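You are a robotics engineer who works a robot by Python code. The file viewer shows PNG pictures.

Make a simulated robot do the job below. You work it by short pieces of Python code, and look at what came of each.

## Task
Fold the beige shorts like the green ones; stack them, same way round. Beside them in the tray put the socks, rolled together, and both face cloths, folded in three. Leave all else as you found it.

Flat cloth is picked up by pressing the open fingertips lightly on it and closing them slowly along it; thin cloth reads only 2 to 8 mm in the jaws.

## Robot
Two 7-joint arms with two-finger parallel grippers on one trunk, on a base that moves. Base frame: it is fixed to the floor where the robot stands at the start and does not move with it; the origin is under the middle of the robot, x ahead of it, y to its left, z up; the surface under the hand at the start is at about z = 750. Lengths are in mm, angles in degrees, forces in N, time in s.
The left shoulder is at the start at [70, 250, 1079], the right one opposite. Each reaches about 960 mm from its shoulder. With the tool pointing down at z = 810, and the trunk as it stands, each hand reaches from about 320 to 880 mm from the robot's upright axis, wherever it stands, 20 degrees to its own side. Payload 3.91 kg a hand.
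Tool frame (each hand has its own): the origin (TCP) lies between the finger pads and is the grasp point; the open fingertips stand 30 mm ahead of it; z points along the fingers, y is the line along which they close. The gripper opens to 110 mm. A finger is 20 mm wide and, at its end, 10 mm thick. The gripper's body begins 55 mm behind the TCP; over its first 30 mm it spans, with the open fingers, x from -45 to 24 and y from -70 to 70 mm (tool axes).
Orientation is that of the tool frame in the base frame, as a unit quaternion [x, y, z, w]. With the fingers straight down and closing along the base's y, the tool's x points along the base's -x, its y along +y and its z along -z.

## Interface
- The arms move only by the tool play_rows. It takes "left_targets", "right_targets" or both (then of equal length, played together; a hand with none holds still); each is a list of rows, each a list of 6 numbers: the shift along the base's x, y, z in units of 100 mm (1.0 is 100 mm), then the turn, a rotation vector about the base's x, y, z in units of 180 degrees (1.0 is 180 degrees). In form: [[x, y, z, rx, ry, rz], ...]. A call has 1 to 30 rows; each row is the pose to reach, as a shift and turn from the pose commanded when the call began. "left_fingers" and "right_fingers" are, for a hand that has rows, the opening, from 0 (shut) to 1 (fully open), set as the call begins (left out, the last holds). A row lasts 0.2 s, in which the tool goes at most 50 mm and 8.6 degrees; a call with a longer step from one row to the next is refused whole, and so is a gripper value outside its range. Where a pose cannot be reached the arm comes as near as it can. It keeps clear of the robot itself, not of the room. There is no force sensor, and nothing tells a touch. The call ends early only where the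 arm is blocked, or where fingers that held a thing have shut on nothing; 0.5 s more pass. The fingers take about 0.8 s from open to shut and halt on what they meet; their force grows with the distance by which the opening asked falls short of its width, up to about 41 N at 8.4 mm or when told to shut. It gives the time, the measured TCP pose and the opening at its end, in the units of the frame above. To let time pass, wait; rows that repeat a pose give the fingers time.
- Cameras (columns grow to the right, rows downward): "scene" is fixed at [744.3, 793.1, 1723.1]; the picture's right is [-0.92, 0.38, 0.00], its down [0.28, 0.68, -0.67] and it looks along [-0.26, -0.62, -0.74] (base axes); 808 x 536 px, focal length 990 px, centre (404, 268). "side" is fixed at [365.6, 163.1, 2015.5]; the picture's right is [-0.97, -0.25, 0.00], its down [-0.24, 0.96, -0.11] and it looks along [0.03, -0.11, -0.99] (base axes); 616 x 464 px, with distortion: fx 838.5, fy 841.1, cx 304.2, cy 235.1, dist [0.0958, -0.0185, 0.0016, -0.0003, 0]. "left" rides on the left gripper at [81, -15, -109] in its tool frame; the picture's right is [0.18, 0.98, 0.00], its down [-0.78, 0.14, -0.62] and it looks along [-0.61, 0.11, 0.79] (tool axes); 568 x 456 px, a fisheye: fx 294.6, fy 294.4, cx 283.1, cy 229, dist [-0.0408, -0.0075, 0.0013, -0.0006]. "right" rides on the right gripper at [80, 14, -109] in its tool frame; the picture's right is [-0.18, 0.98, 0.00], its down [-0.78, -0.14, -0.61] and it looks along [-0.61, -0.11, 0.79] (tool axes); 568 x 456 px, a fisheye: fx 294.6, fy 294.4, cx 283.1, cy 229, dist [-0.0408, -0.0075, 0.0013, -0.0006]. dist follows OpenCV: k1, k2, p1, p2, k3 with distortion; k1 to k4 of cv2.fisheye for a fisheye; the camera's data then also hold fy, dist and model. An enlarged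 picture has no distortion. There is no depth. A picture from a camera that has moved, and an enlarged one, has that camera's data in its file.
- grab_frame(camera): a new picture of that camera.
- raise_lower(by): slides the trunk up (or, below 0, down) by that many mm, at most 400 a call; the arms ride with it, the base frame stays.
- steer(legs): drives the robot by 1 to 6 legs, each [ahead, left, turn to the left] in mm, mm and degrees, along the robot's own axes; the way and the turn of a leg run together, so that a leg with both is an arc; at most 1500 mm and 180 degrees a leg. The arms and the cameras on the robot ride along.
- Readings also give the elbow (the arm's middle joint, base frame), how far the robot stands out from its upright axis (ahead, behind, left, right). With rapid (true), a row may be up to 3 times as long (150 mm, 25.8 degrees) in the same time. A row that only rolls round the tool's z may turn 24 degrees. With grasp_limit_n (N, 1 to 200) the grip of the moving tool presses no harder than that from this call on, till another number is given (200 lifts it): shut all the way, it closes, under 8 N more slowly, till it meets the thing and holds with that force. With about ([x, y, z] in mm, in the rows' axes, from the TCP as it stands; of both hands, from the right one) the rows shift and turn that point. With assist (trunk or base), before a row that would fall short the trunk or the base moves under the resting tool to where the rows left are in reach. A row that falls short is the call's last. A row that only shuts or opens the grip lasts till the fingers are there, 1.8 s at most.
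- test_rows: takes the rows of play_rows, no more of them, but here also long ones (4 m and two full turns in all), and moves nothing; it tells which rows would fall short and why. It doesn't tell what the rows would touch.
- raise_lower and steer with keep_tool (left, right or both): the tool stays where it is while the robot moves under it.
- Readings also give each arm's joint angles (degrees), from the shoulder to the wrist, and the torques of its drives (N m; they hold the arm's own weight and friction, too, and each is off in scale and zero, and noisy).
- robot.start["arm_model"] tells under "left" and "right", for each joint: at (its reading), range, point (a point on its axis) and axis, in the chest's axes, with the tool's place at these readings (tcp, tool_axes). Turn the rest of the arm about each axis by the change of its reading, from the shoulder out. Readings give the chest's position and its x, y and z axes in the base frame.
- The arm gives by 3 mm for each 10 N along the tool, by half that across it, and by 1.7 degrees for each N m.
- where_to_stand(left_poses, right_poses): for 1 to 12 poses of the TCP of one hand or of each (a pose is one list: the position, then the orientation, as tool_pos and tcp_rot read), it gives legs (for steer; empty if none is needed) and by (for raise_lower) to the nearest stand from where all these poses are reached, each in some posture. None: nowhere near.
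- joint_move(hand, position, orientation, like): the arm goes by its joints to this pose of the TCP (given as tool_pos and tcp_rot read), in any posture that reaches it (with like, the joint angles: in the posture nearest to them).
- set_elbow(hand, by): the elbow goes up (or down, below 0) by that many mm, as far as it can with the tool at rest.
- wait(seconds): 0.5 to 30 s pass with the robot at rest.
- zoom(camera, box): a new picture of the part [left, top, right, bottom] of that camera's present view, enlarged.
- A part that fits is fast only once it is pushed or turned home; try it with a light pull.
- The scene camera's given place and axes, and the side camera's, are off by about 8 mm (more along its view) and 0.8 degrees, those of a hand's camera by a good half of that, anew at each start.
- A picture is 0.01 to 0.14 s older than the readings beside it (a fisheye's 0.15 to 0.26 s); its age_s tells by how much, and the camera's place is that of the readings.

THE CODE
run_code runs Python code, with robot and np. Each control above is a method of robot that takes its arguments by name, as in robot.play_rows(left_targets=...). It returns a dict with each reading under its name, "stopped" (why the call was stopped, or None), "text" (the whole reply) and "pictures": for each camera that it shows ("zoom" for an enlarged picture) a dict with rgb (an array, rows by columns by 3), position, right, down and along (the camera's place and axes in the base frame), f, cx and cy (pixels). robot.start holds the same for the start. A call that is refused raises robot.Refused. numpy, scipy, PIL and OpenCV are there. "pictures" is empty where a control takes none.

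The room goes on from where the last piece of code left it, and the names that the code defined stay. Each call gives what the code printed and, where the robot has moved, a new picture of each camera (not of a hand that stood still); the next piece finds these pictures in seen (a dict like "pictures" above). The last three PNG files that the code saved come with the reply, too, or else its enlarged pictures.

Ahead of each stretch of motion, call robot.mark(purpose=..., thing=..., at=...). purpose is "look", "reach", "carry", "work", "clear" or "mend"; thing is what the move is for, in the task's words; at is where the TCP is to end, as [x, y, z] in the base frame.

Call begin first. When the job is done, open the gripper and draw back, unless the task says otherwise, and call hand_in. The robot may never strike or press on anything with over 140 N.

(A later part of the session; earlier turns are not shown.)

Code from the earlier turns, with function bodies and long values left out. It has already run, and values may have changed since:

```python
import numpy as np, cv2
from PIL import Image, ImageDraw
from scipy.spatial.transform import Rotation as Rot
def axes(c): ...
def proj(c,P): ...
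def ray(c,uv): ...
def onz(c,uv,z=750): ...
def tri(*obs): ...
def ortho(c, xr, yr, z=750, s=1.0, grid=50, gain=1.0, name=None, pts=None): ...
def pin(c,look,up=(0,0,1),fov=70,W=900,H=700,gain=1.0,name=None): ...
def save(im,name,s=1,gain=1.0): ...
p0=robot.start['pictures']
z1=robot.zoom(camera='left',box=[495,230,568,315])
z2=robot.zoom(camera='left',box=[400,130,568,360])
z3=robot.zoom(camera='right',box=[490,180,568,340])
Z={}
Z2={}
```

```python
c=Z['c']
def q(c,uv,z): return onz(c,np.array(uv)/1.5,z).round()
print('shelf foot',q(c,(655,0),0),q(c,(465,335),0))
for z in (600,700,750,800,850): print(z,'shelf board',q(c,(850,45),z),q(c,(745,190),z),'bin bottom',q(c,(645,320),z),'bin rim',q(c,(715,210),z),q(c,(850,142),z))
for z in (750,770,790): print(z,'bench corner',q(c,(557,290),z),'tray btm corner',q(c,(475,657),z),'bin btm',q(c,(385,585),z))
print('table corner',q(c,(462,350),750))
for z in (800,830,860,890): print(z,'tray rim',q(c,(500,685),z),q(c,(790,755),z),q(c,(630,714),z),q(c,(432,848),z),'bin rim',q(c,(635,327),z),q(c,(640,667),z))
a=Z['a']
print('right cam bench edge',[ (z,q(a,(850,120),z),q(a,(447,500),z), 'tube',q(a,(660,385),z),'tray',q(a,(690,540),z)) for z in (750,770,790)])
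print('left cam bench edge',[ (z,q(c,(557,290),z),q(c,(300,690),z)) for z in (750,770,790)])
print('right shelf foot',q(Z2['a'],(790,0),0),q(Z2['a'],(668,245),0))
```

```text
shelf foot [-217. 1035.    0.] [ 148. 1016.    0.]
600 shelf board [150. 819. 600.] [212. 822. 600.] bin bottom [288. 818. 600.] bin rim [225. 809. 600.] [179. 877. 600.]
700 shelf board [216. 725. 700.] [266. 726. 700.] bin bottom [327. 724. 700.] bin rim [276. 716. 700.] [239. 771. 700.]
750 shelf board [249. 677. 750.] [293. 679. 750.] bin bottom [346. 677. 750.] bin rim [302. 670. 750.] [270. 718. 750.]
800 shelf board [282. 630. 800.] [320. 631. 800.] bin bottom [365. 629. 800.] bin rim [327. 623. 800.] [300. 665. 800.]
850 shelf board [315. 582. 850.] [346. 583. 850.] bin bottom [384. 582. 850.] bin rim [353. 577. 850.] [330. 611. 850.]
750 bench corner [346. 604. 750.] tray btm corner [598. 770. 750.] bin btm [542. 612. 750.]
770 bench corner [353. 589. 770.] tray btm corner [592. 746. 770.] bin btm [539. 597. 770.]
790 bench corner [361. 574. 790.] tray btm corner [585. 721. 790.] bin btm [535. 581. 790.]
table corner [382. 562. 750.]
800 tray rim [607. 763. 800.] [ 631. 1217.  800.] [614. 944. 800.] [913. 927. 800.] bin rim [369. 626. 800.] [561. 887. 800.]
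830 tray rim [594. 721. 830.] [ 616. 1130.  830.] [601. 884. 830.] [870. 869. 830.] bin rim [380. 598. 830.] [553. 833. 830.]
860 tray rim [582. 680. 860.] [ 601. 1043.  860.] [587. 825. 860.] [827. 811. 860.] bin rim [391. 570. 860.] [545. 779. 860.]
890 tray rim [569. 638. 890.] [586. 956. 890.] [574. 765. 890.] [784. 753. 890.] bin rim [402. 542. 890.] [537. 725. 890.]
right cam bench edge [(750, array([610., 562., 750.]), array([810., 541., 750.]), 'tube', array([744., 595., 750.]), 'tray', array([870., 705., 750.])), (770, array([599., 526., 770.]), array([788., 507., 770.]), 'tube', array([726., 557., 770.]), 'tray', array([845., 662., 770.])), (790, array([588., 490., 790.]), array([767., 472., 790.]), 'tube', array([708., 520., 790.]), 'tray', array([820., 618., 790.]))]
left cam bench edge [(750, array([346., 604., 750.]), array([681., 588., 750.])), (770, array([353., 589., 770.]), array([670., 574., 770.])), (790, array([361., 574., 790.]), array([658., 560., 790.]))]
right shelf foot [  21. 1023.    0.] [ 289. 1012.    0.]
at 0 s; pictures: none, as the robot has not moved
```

```python
lib2 = r'''
from scipy.spatial.transform import Slerp
R0=Rot.from_matrix(np.diag([-1.,1,-1]))
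def Rz(a): return Rot.from_euler('z',a,degrees=True)
def ori(yaw=0,pitch=0,roll=0):
    # yaw about vertical; pitch>0: fingertips lean ahead (away from camera side); roll>0: fingertips lean to tool +y
    return Rz(yaw)*Rot.from_euler('y',-pitch,degrees=True)*Rot.from_euler('x',roll,degrees=True)*R0
def lean(yaw,az,ang):
    # closing axis yaw, fingertips leaned by ang toward azimuth az
    a=np.radians(az); ax=np.array([np.sin(a),-np.cos(a),0])
    return Rot.from_rotvec(ax*np.radians(ang))*Rz(yaw)*R0
CMD={}; ST={}
def sync(r,hands=('left','right')):
    ST.update({k:v for k,v in r.items() if k!='pictures'})
    for h in hands: CMD[h]=(np.array(r[h+'_tool_pos'],float),Rot.from_quat(r[h+'_tcp_rot']))
def rel(h,poses):
    p0,r0=CMD[h]
    return [list((np.array(p)-p0)/100)+list((r*r0.inv()).as_rotvec()/np.pi) for p,r in poses]
def plan(L=None,R=None,v=45,w=8.0,ease=True,rnd=0):
    W={h:x for h,x in (('left',L),('right',R)) if x is not None}
    n=max(len(x) for x in W.values()); K={}
    for h,x in W.items():
        k=[CMD[h]]
        for e in list(x)+[None]*(n-len(x)):
            if e is None: k.append(k[-1]); continue
            if isinstance(e,tuple) and len(e)==2: p,r=e
            else: p,r=e,None
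            k.append((np.array(p,float) if p is not None else k[-1][0], r if r is not None else k[-1][1]))
        K[h]=k
    vs=v if isinstance(v,(list,tuple)) else [v]*n
    T=[0]
    for i in range(n):
        t=max(max(np.linalg.norm(k[i+1][0]-k[i][0])/vs[i], np.degrees((k[i+1][1]*k[i][1].inv()).magnitude())/w) for k in K.values())
        T.append(T[-1]+max(t,1e-3))
    T=np.array(T); N=max(1,int(np.ceil(T[-1]+(1 if ease and T[-1]>2 else 0))))
    st=np.ones(N)
    if ease and N>2: st[0]=st[-1]=0.5
    ts=np.clip(np.cumsum(st)/st.sum()*T[-1],0,T[-1]); out={}
    for h,k in K.items():
        P=np.array([a for a,b in k]); S=Slerp(T,Rot.concatenate([b for a,b in k]))
        pp=np.stack([np.interp(ts,T,P[:,j]) for j in range(3)],1)
        for _ in range(rnd):
            e=np.vstack([P[0],pp]); pp[:-1]=(e[:-2]+2*e[1:-1]+e[2:])/4
        out[h]=[(pp[i],S(ts[i])) for i in range(N)]
    return out
def show(r):
    for h in ('left','right'):
        R_=Rot.from_quat(r[h+'_tcp_rot']); 
        print(h,np.round(r[h+'_tool_pos'],1),'err',np.round(np.array(r[h+'_tool_pos'])-CMD[h][0],1),round(float(np.degrees((R_*CMD[h][1].inv()).magnitude())),1),'w',r[h+'_gripper_width'],'q',np.round(r[h+'_joint angles']).astype(int).tolist(),'elb',np.round(r[h+'_elbow']).astype(int).tolist())
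    print('t',r['t'],'base',r['robot x, y, heading'],'chest z',r['chest position'][2],'stopped',r['stopped'])
class Stop(Exception): pass
def play(out,lf=None,rf=None,quiet=False,**kw):
    N=len(next(iter(out.values()))); i=0
    nch=int(np.ceil(N/30)); ch=int(np.ceil(N/nch))
    while i<N:
        a=dict(kw)
        for h,ps in out.items():
            a[h+'_targets']=rel(h,ps[i:i+ch])
        if i==0:
            if lf is not None: a['left_fingers']=lf
            if rf is not None: a['right_fingers']=rf
        r=robot.play_rows(**a)
        for h,ps in out.items(): CMD[h]=ps[i:i+ch][-1]
        ST.update({k:v for k,v in r.items() if k!='pictures'})
        bad=r['stopped'] or 'short' in r['text']
        if bad:
            show(r); print(r['text'][:700]); sync(r,tuple(out)); raise Stop(r['stopped'])
        i+=ch
    if not quiet: show(r)
    return r
def go(L=None,R=None,lf=None,rf=None,v=45,w=8.0,ease=True,rnd=0,quiet=False,**kw):
    return play(plan(L,R,v,w,ease,rnd),lf,rf,quiet,**kw)
def test(L=None,R=None):
    a={}
    for h,x in plan_key(L,R).items(): a[h+'_targets']=rel(h,x)
    r=robot.test_rows(**a); print(r['text'][:900]); return r
def plan_key(L,R):
    W={h:x for h,x in (('left',L),('right',R)) if x is not None}
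    n=max(len(x) for x in W.values()); K={}
    for h,x in W.items():
        k=[CMD[h]]
        for e in list(x)+[None]*(n-len(x)):
            if e is None: k.append(k[-1]); continue
            if isinstance(e,tuple) and len(e)==2: p,r=e
            else: p,r=e,None
            k.append((np.array(p,float) if p is not None else k[-1][0], r if r is not None else k[-1][1]))
        K[h]=k[1:]
    return K
def grab(cam): return robot.grab_frame(camera=cam)['pictures'][cam]
def zoom(cam,box): return robot.zoom(camera=cam,box=[float(b) for b in box])['pictures']['zoom']
def zoomat(cam,pts,pad=5):
    c=grab(cam); uv=proj(c,np.array(pts,float)); H,W=c['rgb'].shape[:2]
    b=[max(0,uv[:,0].min()-pad),max(0,uv[:,1].min()-pad),min(W,uv[:,0].max()+pad),min(H,uv[:,1].max()+pad)]
    return zoom(cam,[int(x) for x in b])
def box3(xr,yr,z): return [[x,y,z] for x in xr for y in yr]
'''
open('lib2.py','w').write(lib2); exec(lib2)
sync(robot.start)
print(ori(60,20).as_matrix().round(2))
t=test(L=[([600,800,1080],ori(55,20))])
print(t.keys())
```

```text
[[-0.47 -0.87  0.17]
 [-0.81  0.5   0.3 ]
 [-0.34  0.   -0.94]]
every row is in reach
dict_keys(['stopped', 'text', 'every row is in reach', 'pictures'])
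at 0 s; pictures: scene, side
```

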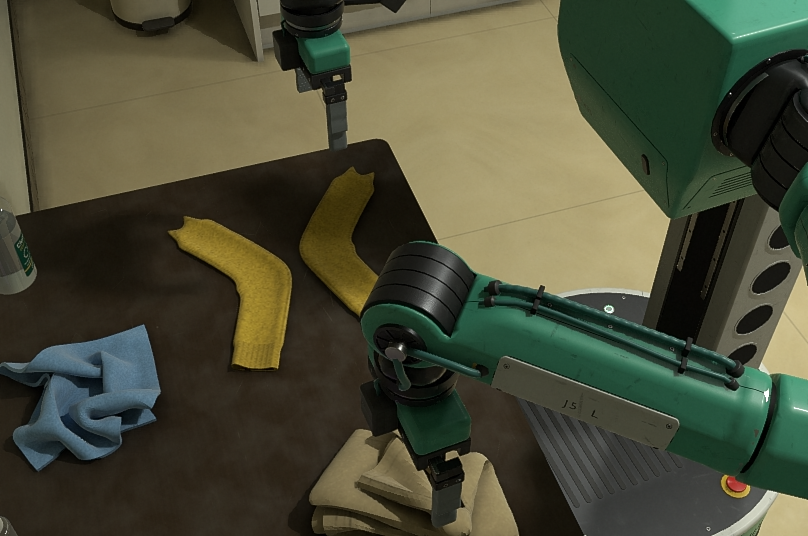

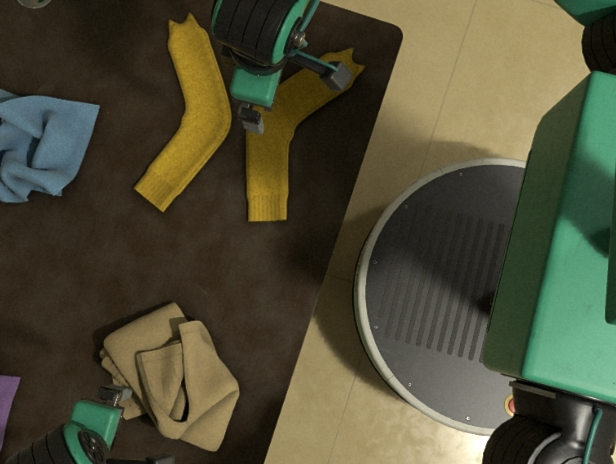

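```python
robot.mark(purpose='look',thing='green shorts in the tray',at=[620,810,1060])
r=go(L=[([620,810,1060],ori(55,20))])
```

```text
left [ 619.5  808.8 1061.2] err [-0.5 -1.2  1.2] 0.4 w 110.0 q [110, 63, -94, 42, 74, -89, 31] elb [257, 598, 1144]
right [ 488.6 -115.3 1010.5] err [-0.2  0.4  0.3] 0.1 w 110.0 q [101, 37, -84, 114, -76, 98, -101] elb [396, -472, 1147]
t 3.5 base [2.6, -0.9, 0.2] chest z 1078.6 stopped None
at 4 s; pictures: scene, left, side
```

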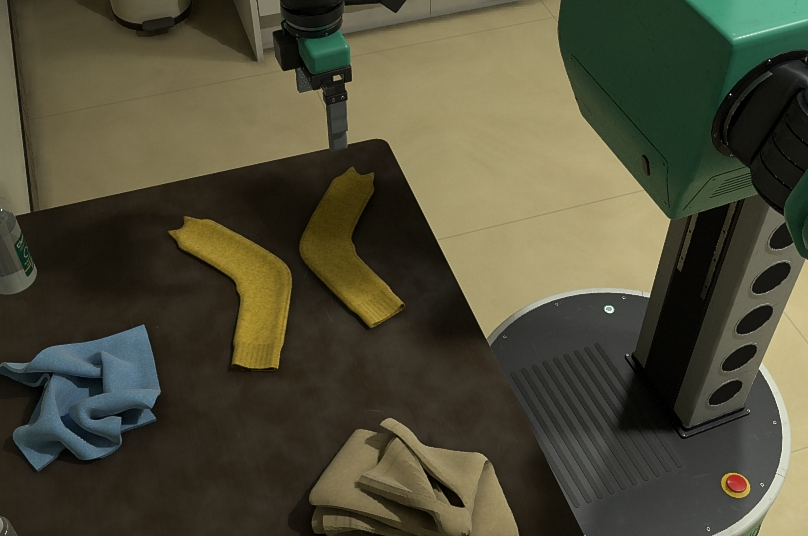

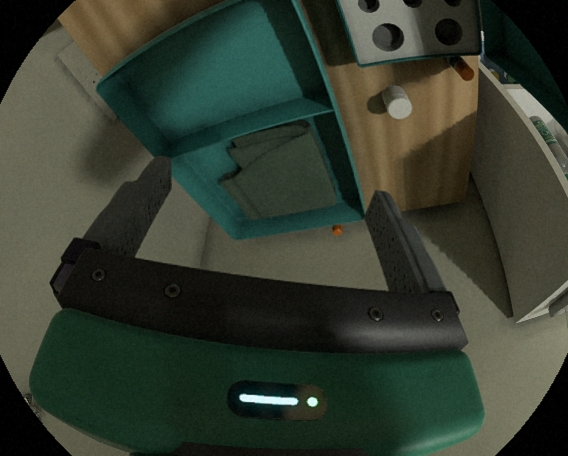

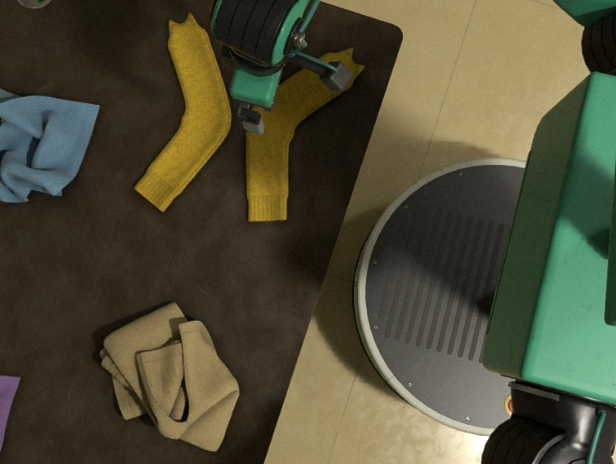

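```python
L1=seen['left']; S1=dict(seen)
g1=zoom('left',[205,105,350,235]); save(g1,'a.png',s=1.8,gain=1.8)
g2=zoom('left',[60,0,420,260]); save(g2,'b.png',s=1.8,gain=1.5)
g3=zoom('left',[400,0,568,330]); save(g3,'c.png',s=1.5,gain=1.5)
```

```text
at 4 s; pictures: a.png, b.png, c.png
```

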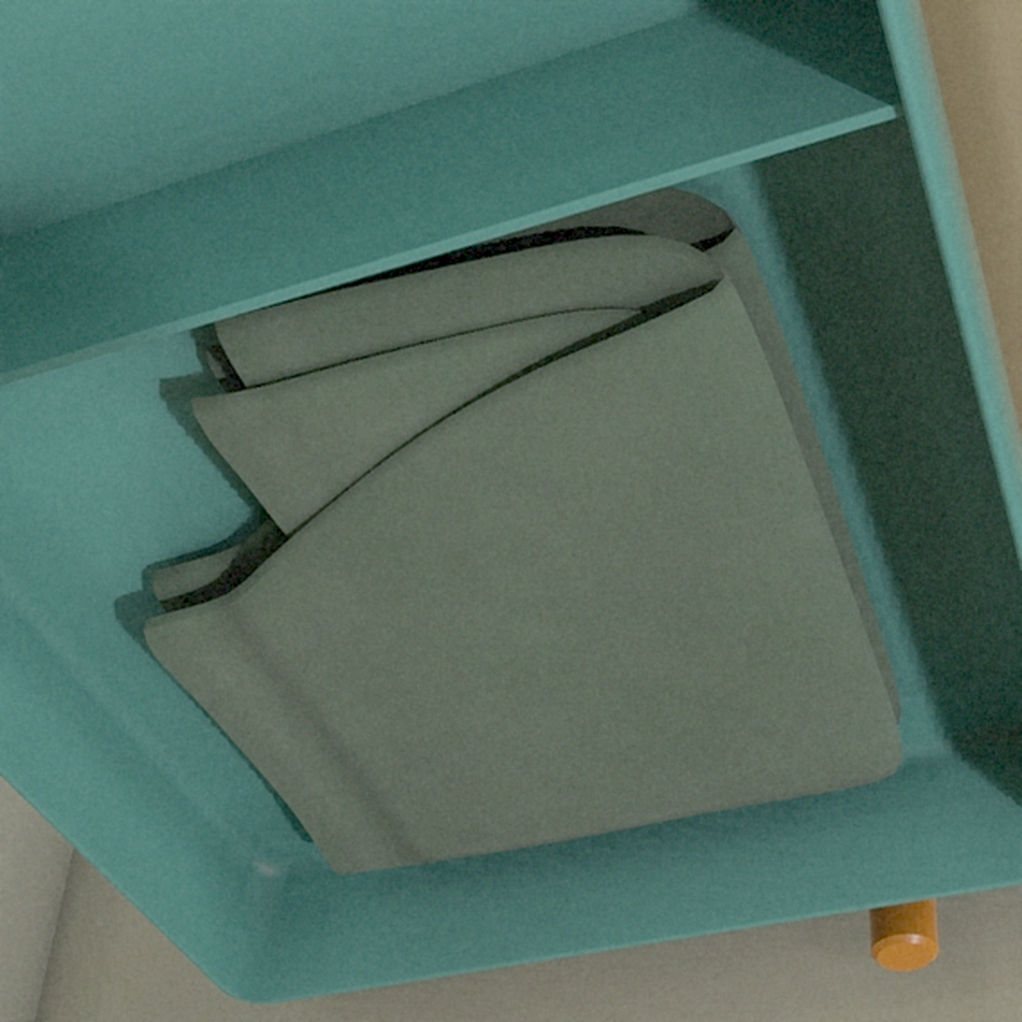

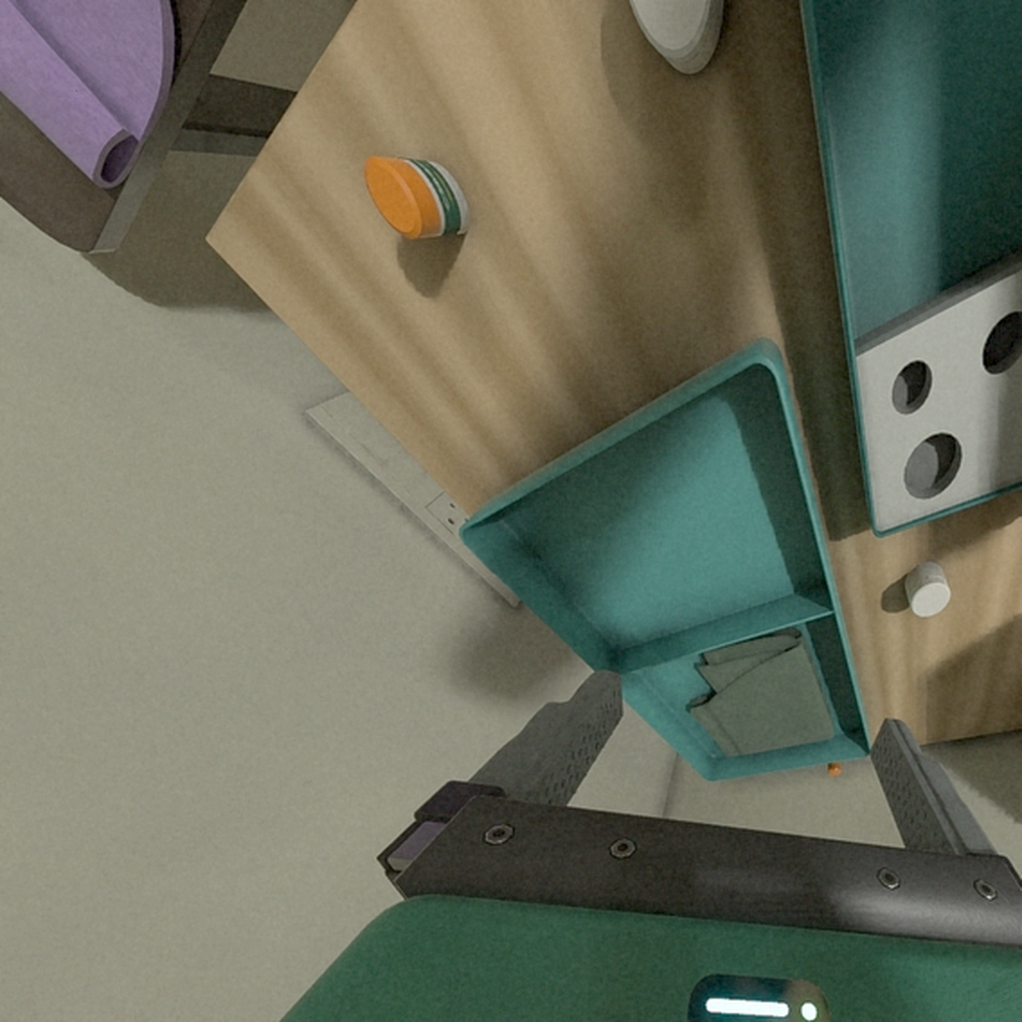

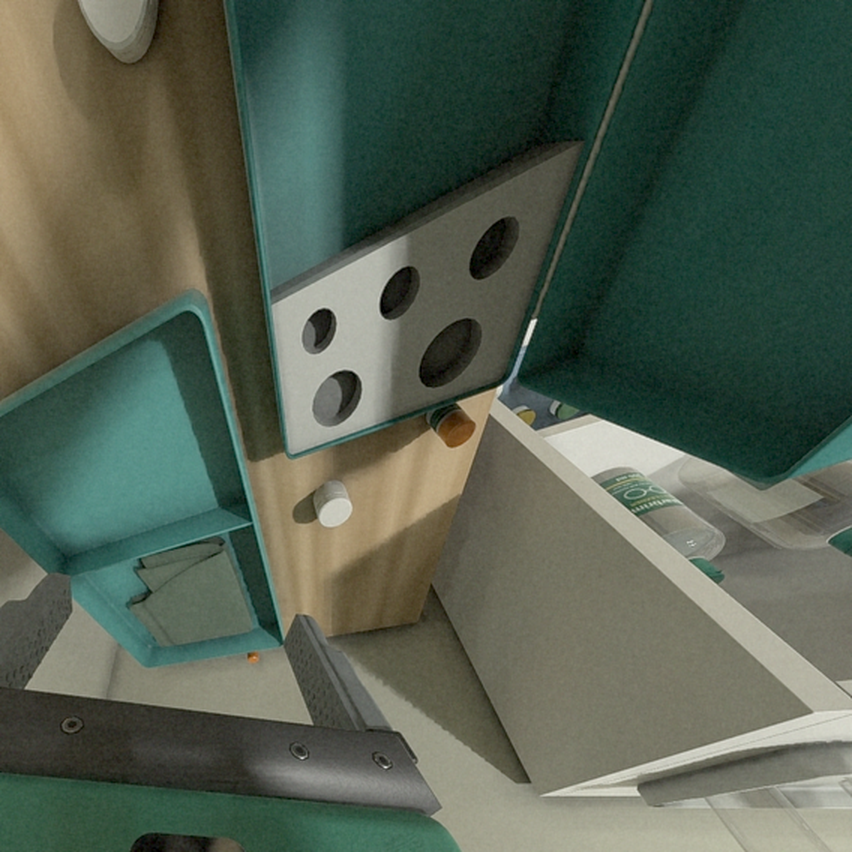

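```python
c=Z['c']
def T(*o):
    P,e=tri(*[(c_,np.array(uv)/s) for c_,uv,s in o]); return P.round(),e
print('bin corner',T((c,(640,667),1.5),(g3,(290,457),1.5)))
print('hole',T((c,(665,615),1.5),(g3,(337,398),1.5)))
print('tray rim near',T((c,(500,685),1.5),(g2,(768,355),1.8)))
print('tray rim far',T((c,(790,755),1.5),(g2,(870,755),1.8)))
print('divider',T((c,(630,714),1.5),(g2,(833,612),1.8)))
print('divider far',T((c,(432,848),1.5),(g2,(610,672),1.8)))
print('jar top',T((c,(740,636),1.5),(g3,(335,510),1.5)))
print('orange top',T((c,(737,788),1.5),(g1,(905,950),1.8)))
print('green fold corner',T((c,(692,762),1.5),(g1,(900,770),1.8)))
print('bin corner 2',T((c,(635,327),1.5),(g3,(500,388),1.5)))
print('tube base',T((Z['a'],(660,385),1.5),(g2,(450,200),1.8)),'top',T((Z['a'],(825,428),1.5),(g2,(392,195),1.8)))
print('tray far rim',T((Z['a'],(835,608),1.5),(g2,(462,532),1.8)))
ortho(L1,(0,1100),(500,1500),z=720,s=0.9,grid=100,gain=1.8,name='a.png')
ortho(g1,(600,1000),(950,1350),z=740,s=2.4,grid=50,gain=1.8,name='b.png')
```

```text
bin corner (array([561., 877., 805.]), [2.4, 2.4])
hole (array([514., 849., 799.]), [3.7, 3.7])
tray rim near (array([603., 746., 812.]), [1.6, 1.6])
tray rim far (array([ 633., 1205.,  803.]), [4.3, 4.3])
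divider (array([615., 932., 806.]), [3.9, 3.9])
divider far (array([892., 898., 814.]), [0.8, 0.8])
jar top (array([521., 967., 787.]), [5.5, 5.5])
orange top (array([ 702., 1244.,  796.]), [5.0, 5.0])
green fold corner (array([ 684., 1176.,  773.]), [3.9, 3.9])
bin corner 2 (array([ 114., 1218.,  190.]), [25.8, 25.8])
tube base (array([759., 618., 739.]), [3.9, 3.9]) top (array([755., 617., 794.]), [6.9, 6.9])
tray far rim (array([891., 728., 801.]), [7.6, 7.6])
at 4 s; pictures: a.png, b.png
```

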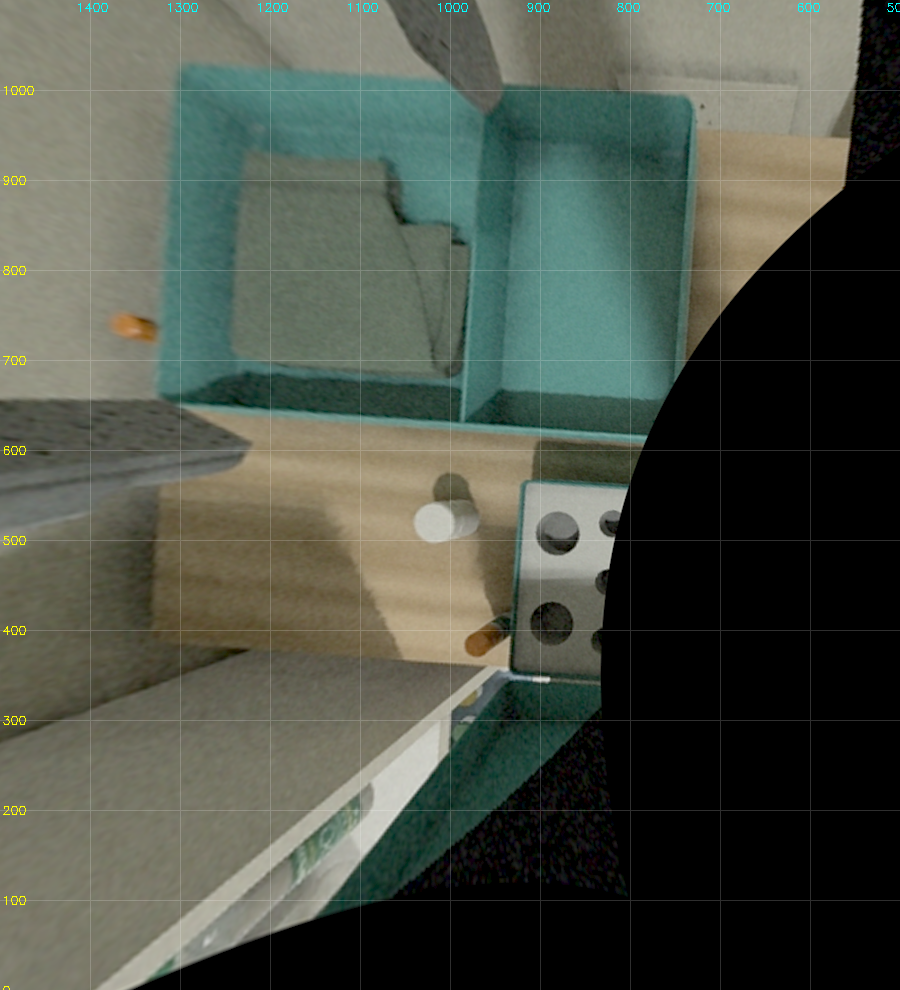

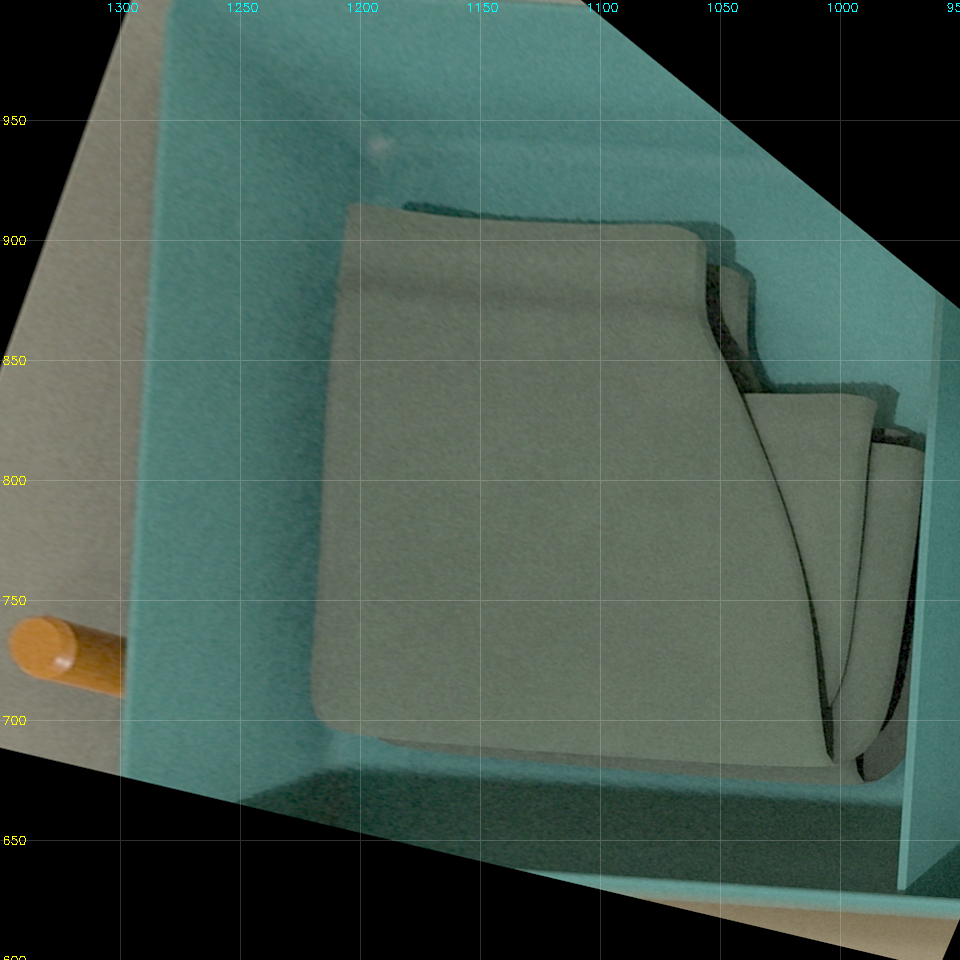

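```python
def ony(c,uv,y):
    d=ray(c,np.array(uv,float)); p=np.array(c['position']); return (p+d*(y-p[1])/d[1]).round()
def onx(c,uv,x):
    d=ray(c,np.array(uv,float)); p=np.array(c['position']); return (p+d*(x-p[0])/d[0]).round()
for uv in [(500,388),(520,380),(770,480),(850,425)]: print(uv,ony(g3,np.array(uv)/1.5,890))
for uv in [(645,320),(715,210),(850,142)]: print(uv,ony(Z['c'],np.array(uv)/1.5,622))
for uv in [(492,415),(810,712),(540,795),(430,585),(640,790),(850,745)]: print('shelf',uv,ony(g3,np.array(uv)/1.5,1015),onx(g3,np.array(uv)/1.5,340))
g4=zoom('left',[500,0,568,200]); save(g4,'a.png',s=1.5,gain=1.8)
g5=zoom('left',[480,200,568,456]); save(g5,'b.png',s=1.5,gain=1.5)
s1=zoom('side',[85,290,255,460]); save(s1,'c.png',s=1.8,gain=1.3)
```

```text
(500, 388) [400. 890. 808.]
(520, 380) [388. 890. 808.]
(770, 480) [363. 890. 974.]
(850, 425) [327. 890. 953.]
(645, 320) [368. 622. 808.]
(715, 210) [328. 622. 801.]
(850, 142) [324. 622. 840.]
shelf (492, 415) [ 314. 1015.  636.] [340. 983. 688.]
shelf (810, 712) [ 315. 1015. 1048.] [ 340.  984. 1057.]
shelf (540, 795) [ 452. 1015. 1092.] [ 340. 1313. 1049.]
shelf (430, 585) [ 456. 1015.  890.] [ 340. 1335.  635.]
shelf (640, 790) [ 404. 1015. 1090.] [ 340. 1135. 1071.]
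shelf (850, 745) [ 313. 1015. 1068.] [ 340.  983. 1075.]
at 4 s; pictures: a.png, b.png, c.png
```

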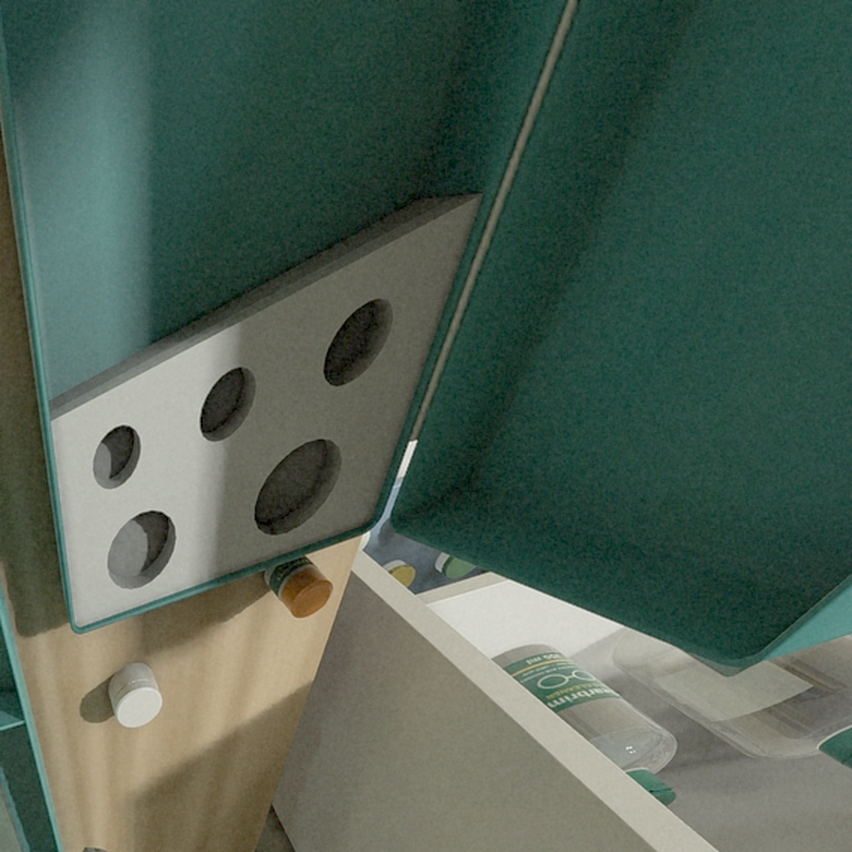

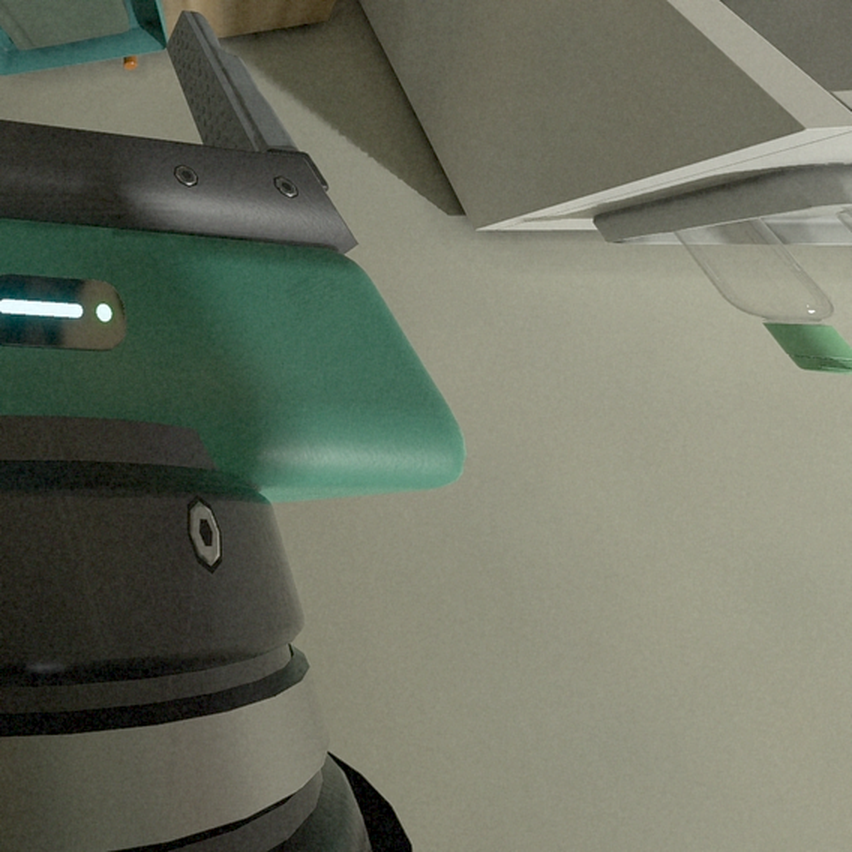

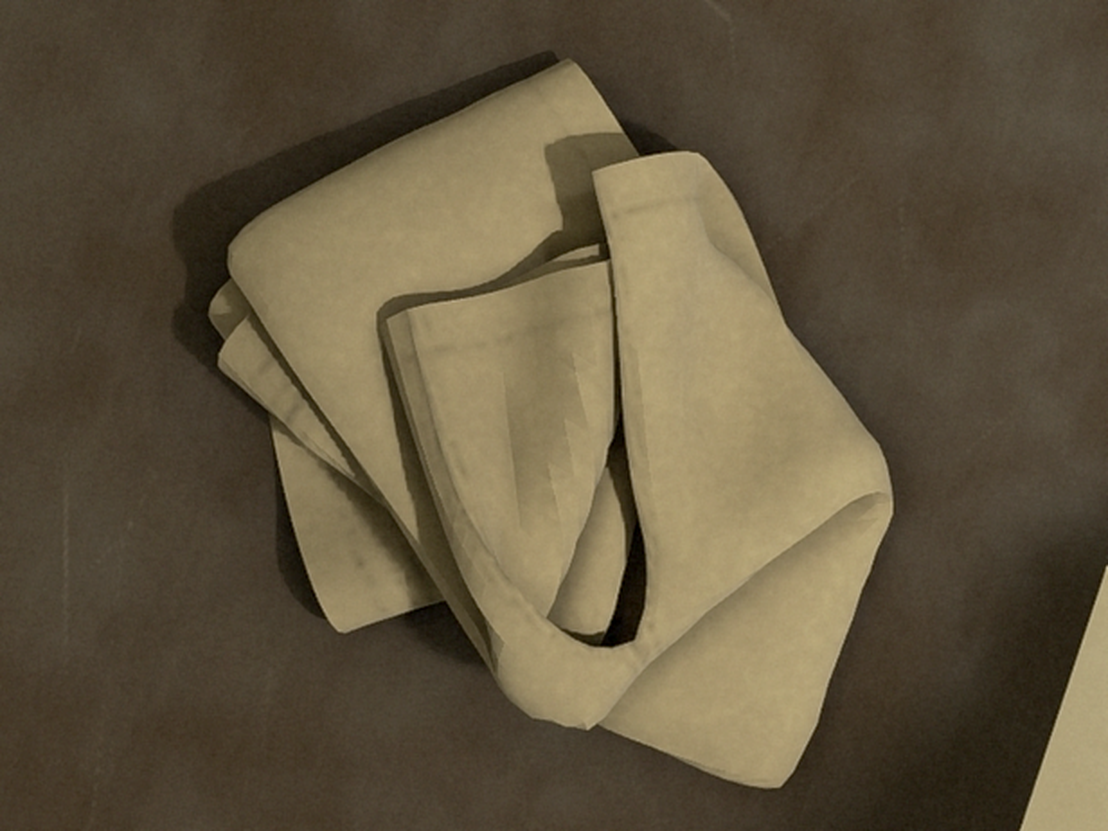

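```python
s2=zoom('scene',[295,400,535,536]); save(s2,'a.png',s=1.4,gain=1.3)
r2=zoom('right',[470,55,568,195]); save(r2,'b.png',s=1.8,gain=1.2)
l2=z3['pictures']['zoom']
ortho(s1,(400,700),(130,420),z=790,s=3.2,grid=50,gain=1.3,name='c.png')
```

```text
at 4 s; pictures: a.png, b.png, c.png
```

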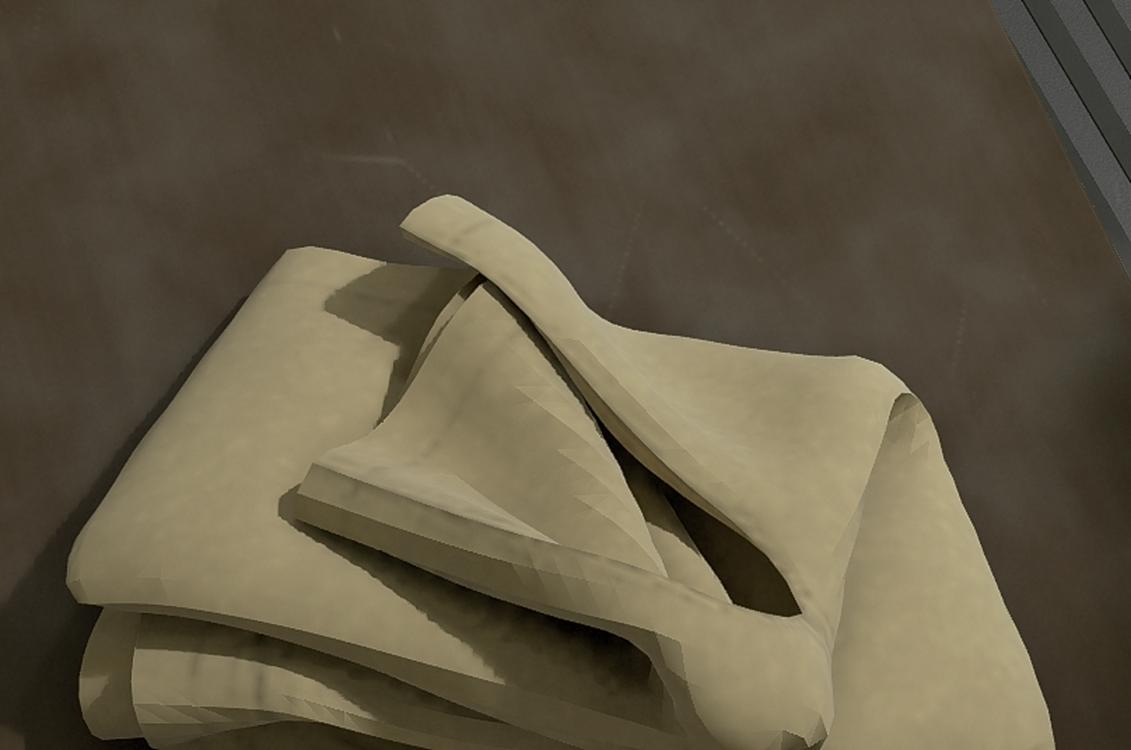

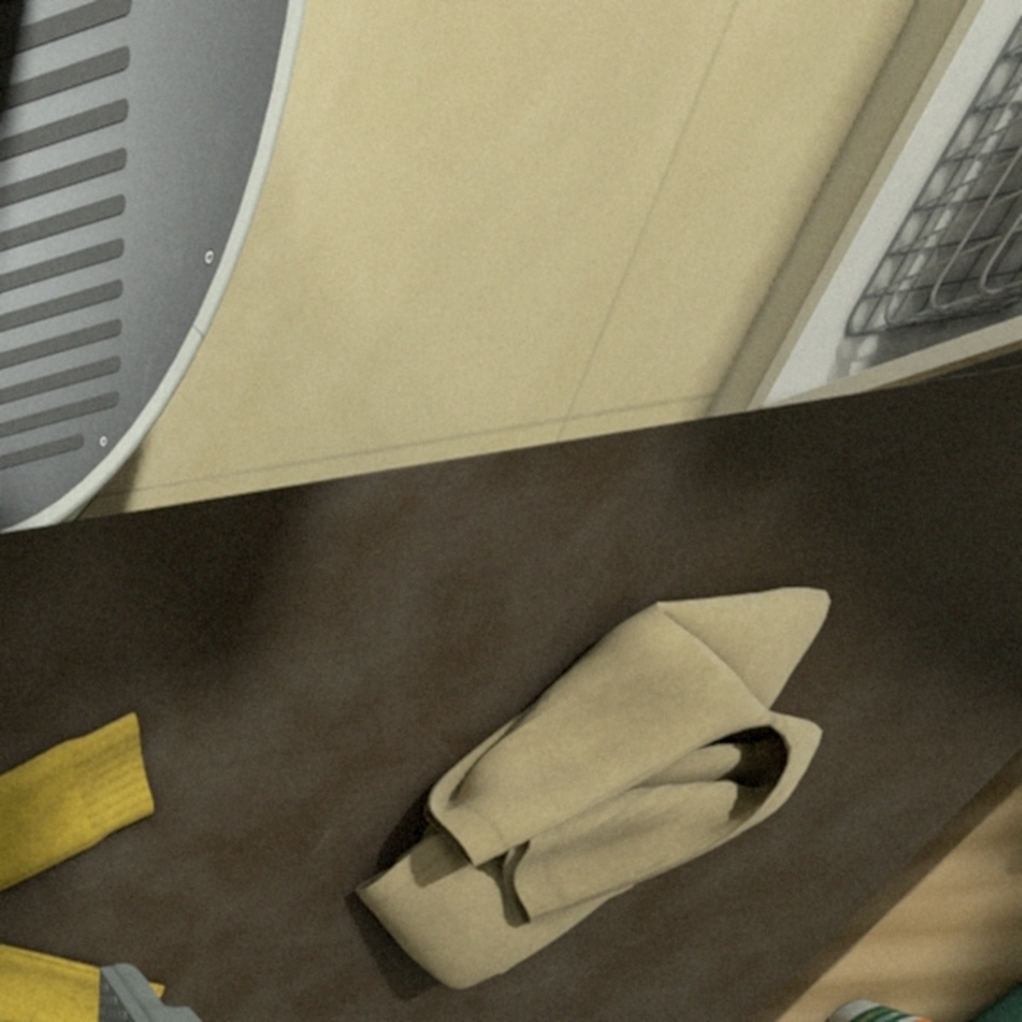

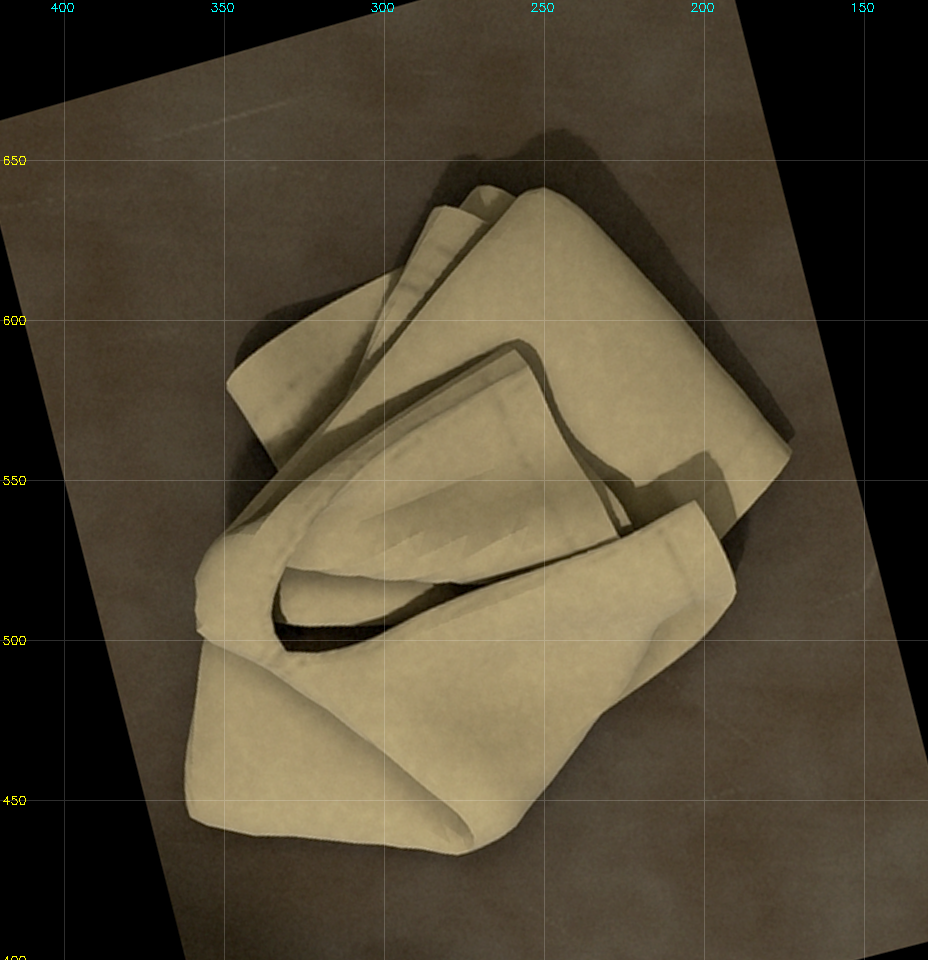

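```python
zs=zoom('side',[200,70,300,150]); zc=zoom('scene',[290,80,380,160])
R1=grab('right')
def tips(r,h):
    p=np.array(r[h+'_tool_pos']); M=Rot.from_quat(r[h+'_tcp_rot']).as_matrix(); w=r[h+'_gripper_width']/2
    return np.array([p+M@np.array([x,s*(w+d),30]) for s in (1,-1) for d in (0,10) for x in (10,-10)])
def over(c,P,name,s=1.5,gain=1.5):
    im=np.clip(255*(c['rgb']/255.)**(1/gain),0,255).astype(np.uint8); im=cv2.resize(im,None,fx=s,fy=s,interpolation=cv2.INTER_CUBIC)
    for i,u in enumerate(proj(c,P)):
        u=(u+0.5)*s-0.5
        cv2.circle(im,(int(round(u[0])),int(round(u[1]))),2,(255,0,0),-1); cv2.putText(im,str(i),(int(u[0])+3,int(u[1])),0,0.4,(255,255,0),1)
    Image.fromarray(im).save(name)
over(zs,tips(ST,'right'),'a.png'); over(zc,tips(ST,'right'),'b.png'); over(R1,tips(ST,'right'),'c.png',s=2)
```

```text
at 4 s; pictures: a.png, b.png, c.png
```

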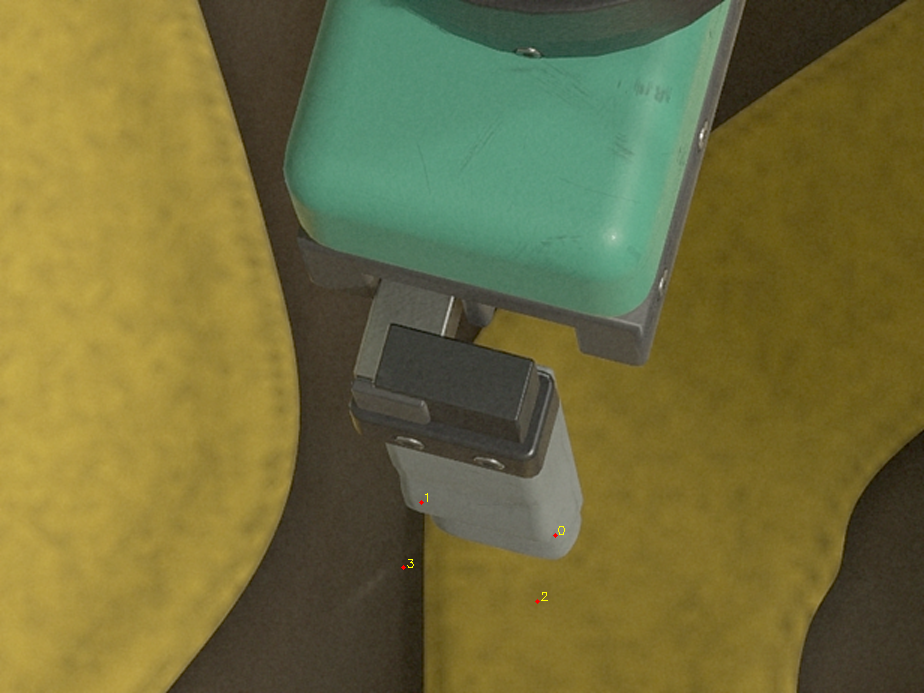

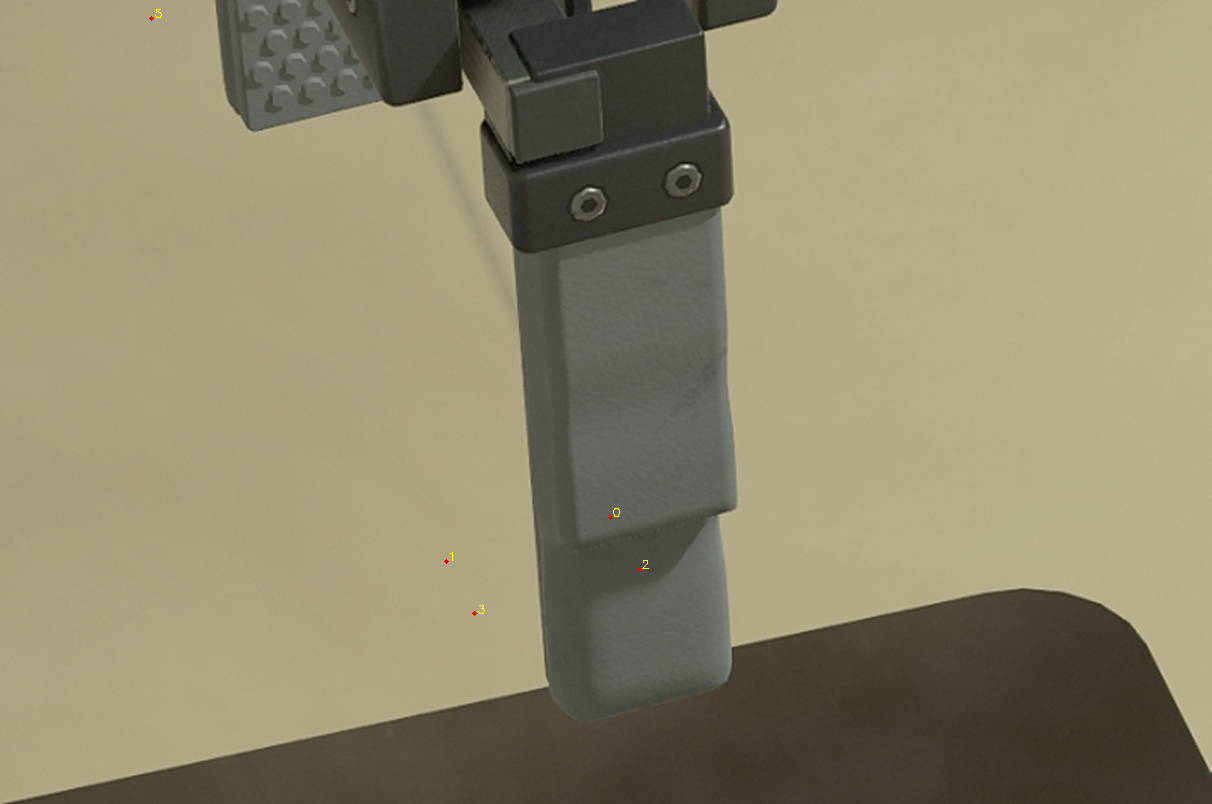

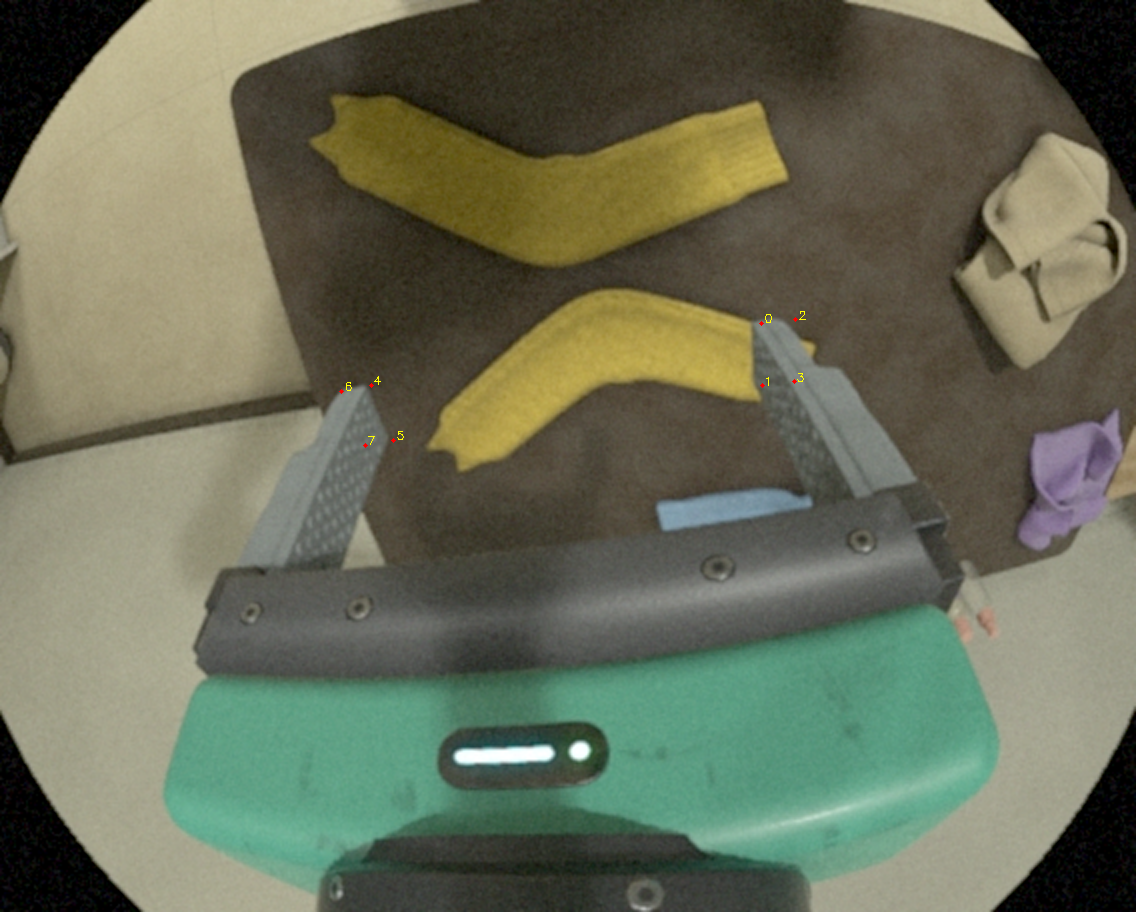

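```python
Sd=zoom('side',[0,0,410,310]); Sc=zoom('scene',[0,130,450,480]); Rz1=zoom('right',[140,30,430,280])
ortho(Sd,(320,940),(-340,140),z=753,s=1.6,grid=0,gain=1.2,name='a.png')
F=np.array([[668,22],[617,45],[684,-245],[657,-266],[489,27],[433,12],[375,-250],[400,-274],[753,-88],[772,60],[553,-108],[330,-312]],float)
def patch(c,p,hw,z=753,s=2):
    im=ortho(c,(p[0]-hw,p[0]+hw),(p[1]-hw,p[1]+hw),z=z,s=s,grid=0).astype(np.float32)
    return cv2.GaussianBlur(im.sum(2),(0,0),1.5)
OBS=[]
for i,p in enumerate(F):
    t=patch(Sd,p,22); row=[]
    OBS.append((i,'side',Sd,proj(Sd,[p[0],p[1],753])))
    for nm,c_ in (('scene',Sc),('right',Rz1),('left0',p0['left'])):
        big=patch(c_,p,62)
        m=cv2.matchTemplate(big,t,cv2.TM_CCOEFF_NORMED); _,mx,_,loc=cv2.minMaxLoc(m)
        d=np.array([-(loc[1]-80)/2,-(loc[0]-80)/2]); row.append((nm,round(mx,2),d.tolist()))
        if mx>0.93: OBS.append((i,nm,c_,proj(c_,[p[0]+d[0],p[1]+d[1],753])))
    print(i,p,row)
```

```text
0 [668.  22.] [('scene', 0.94, [-6.0, 22.5]), ('right', 0.86, [-11.0, -27.5]), ('left0', 0.95, [4.0, -12.5])]
1 [617.  45.] [('scene', 0.97, [-4.5, 23.5]), ('right', 0.79, [-1.0, 3.5]), ('left0', 0.97, [0.5, -9.0])]
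2 [ 684. -245.] [('scene', 0.99, [-3.5, 34.0]), ('right', 0.99, [0.5, 5.5]), ('left0', 1.0, [20.0, 3.0])]
3 [ 657. -266.] [('scene', 0.89, [-3.5, 32.5]), ('right', 0.89, [1.5, 5.5]), ('left0', 1.0, [39.5, 27.5])]
4 [489.  27.] [('scene', 0.96, [-1.5, 23.5]), ('right', 0.99, [1.5, 1.5]), ('left0', 0.97, [-1.5, -11.0])]
5 [433.  12.] [('scene', 0.94, [-1.5, 22.0]), ('right', 0.98, [2.5, 2.5]), ('left0', 0.89, [12.0, -3.0])]
6 [ 375. -250.] [('scene', 0.94, [2.5, 34.0]), ('right', 0.95, [4.5, 3.5]), ('left0', 1.0, [-15.5, 26.5])]
7 [ 400. -274.] [('scene', 0.98, [2.5, 33.5]), ('right', 0.99, [4.5, 3.5]), ('left0', 0.0, [40.0, 40.0])]
8 [753. -88.] [('scene', 1.0, [-5.0, 28.0]), ('right', 0.99, [-4.5, 3.5]), ('left0', 0.98, [3.5, -10.5])]
9 [772.  60.] [('scene', 0.82, [-18.0, 0.0]), ('right', 0.8, [-7.5, -6.0]), ('left0', 0.82, [-12.0, -40.0])]
10 [ 553. -108.] [('scene', 0.97, [-2.5, 28.0]), ('right', 0.98, [1.5, 3.5]), ('left0', 0.95, [0.0, -13.0])]
11 [ 330. -312.] [('scene', 1.0, [33.0, -35.0]), ('right', 1.0, [1.0, 2.5]), ('left0', 0.0, [40.0, 40.0])]
at 4 s; pictures: a.png
```

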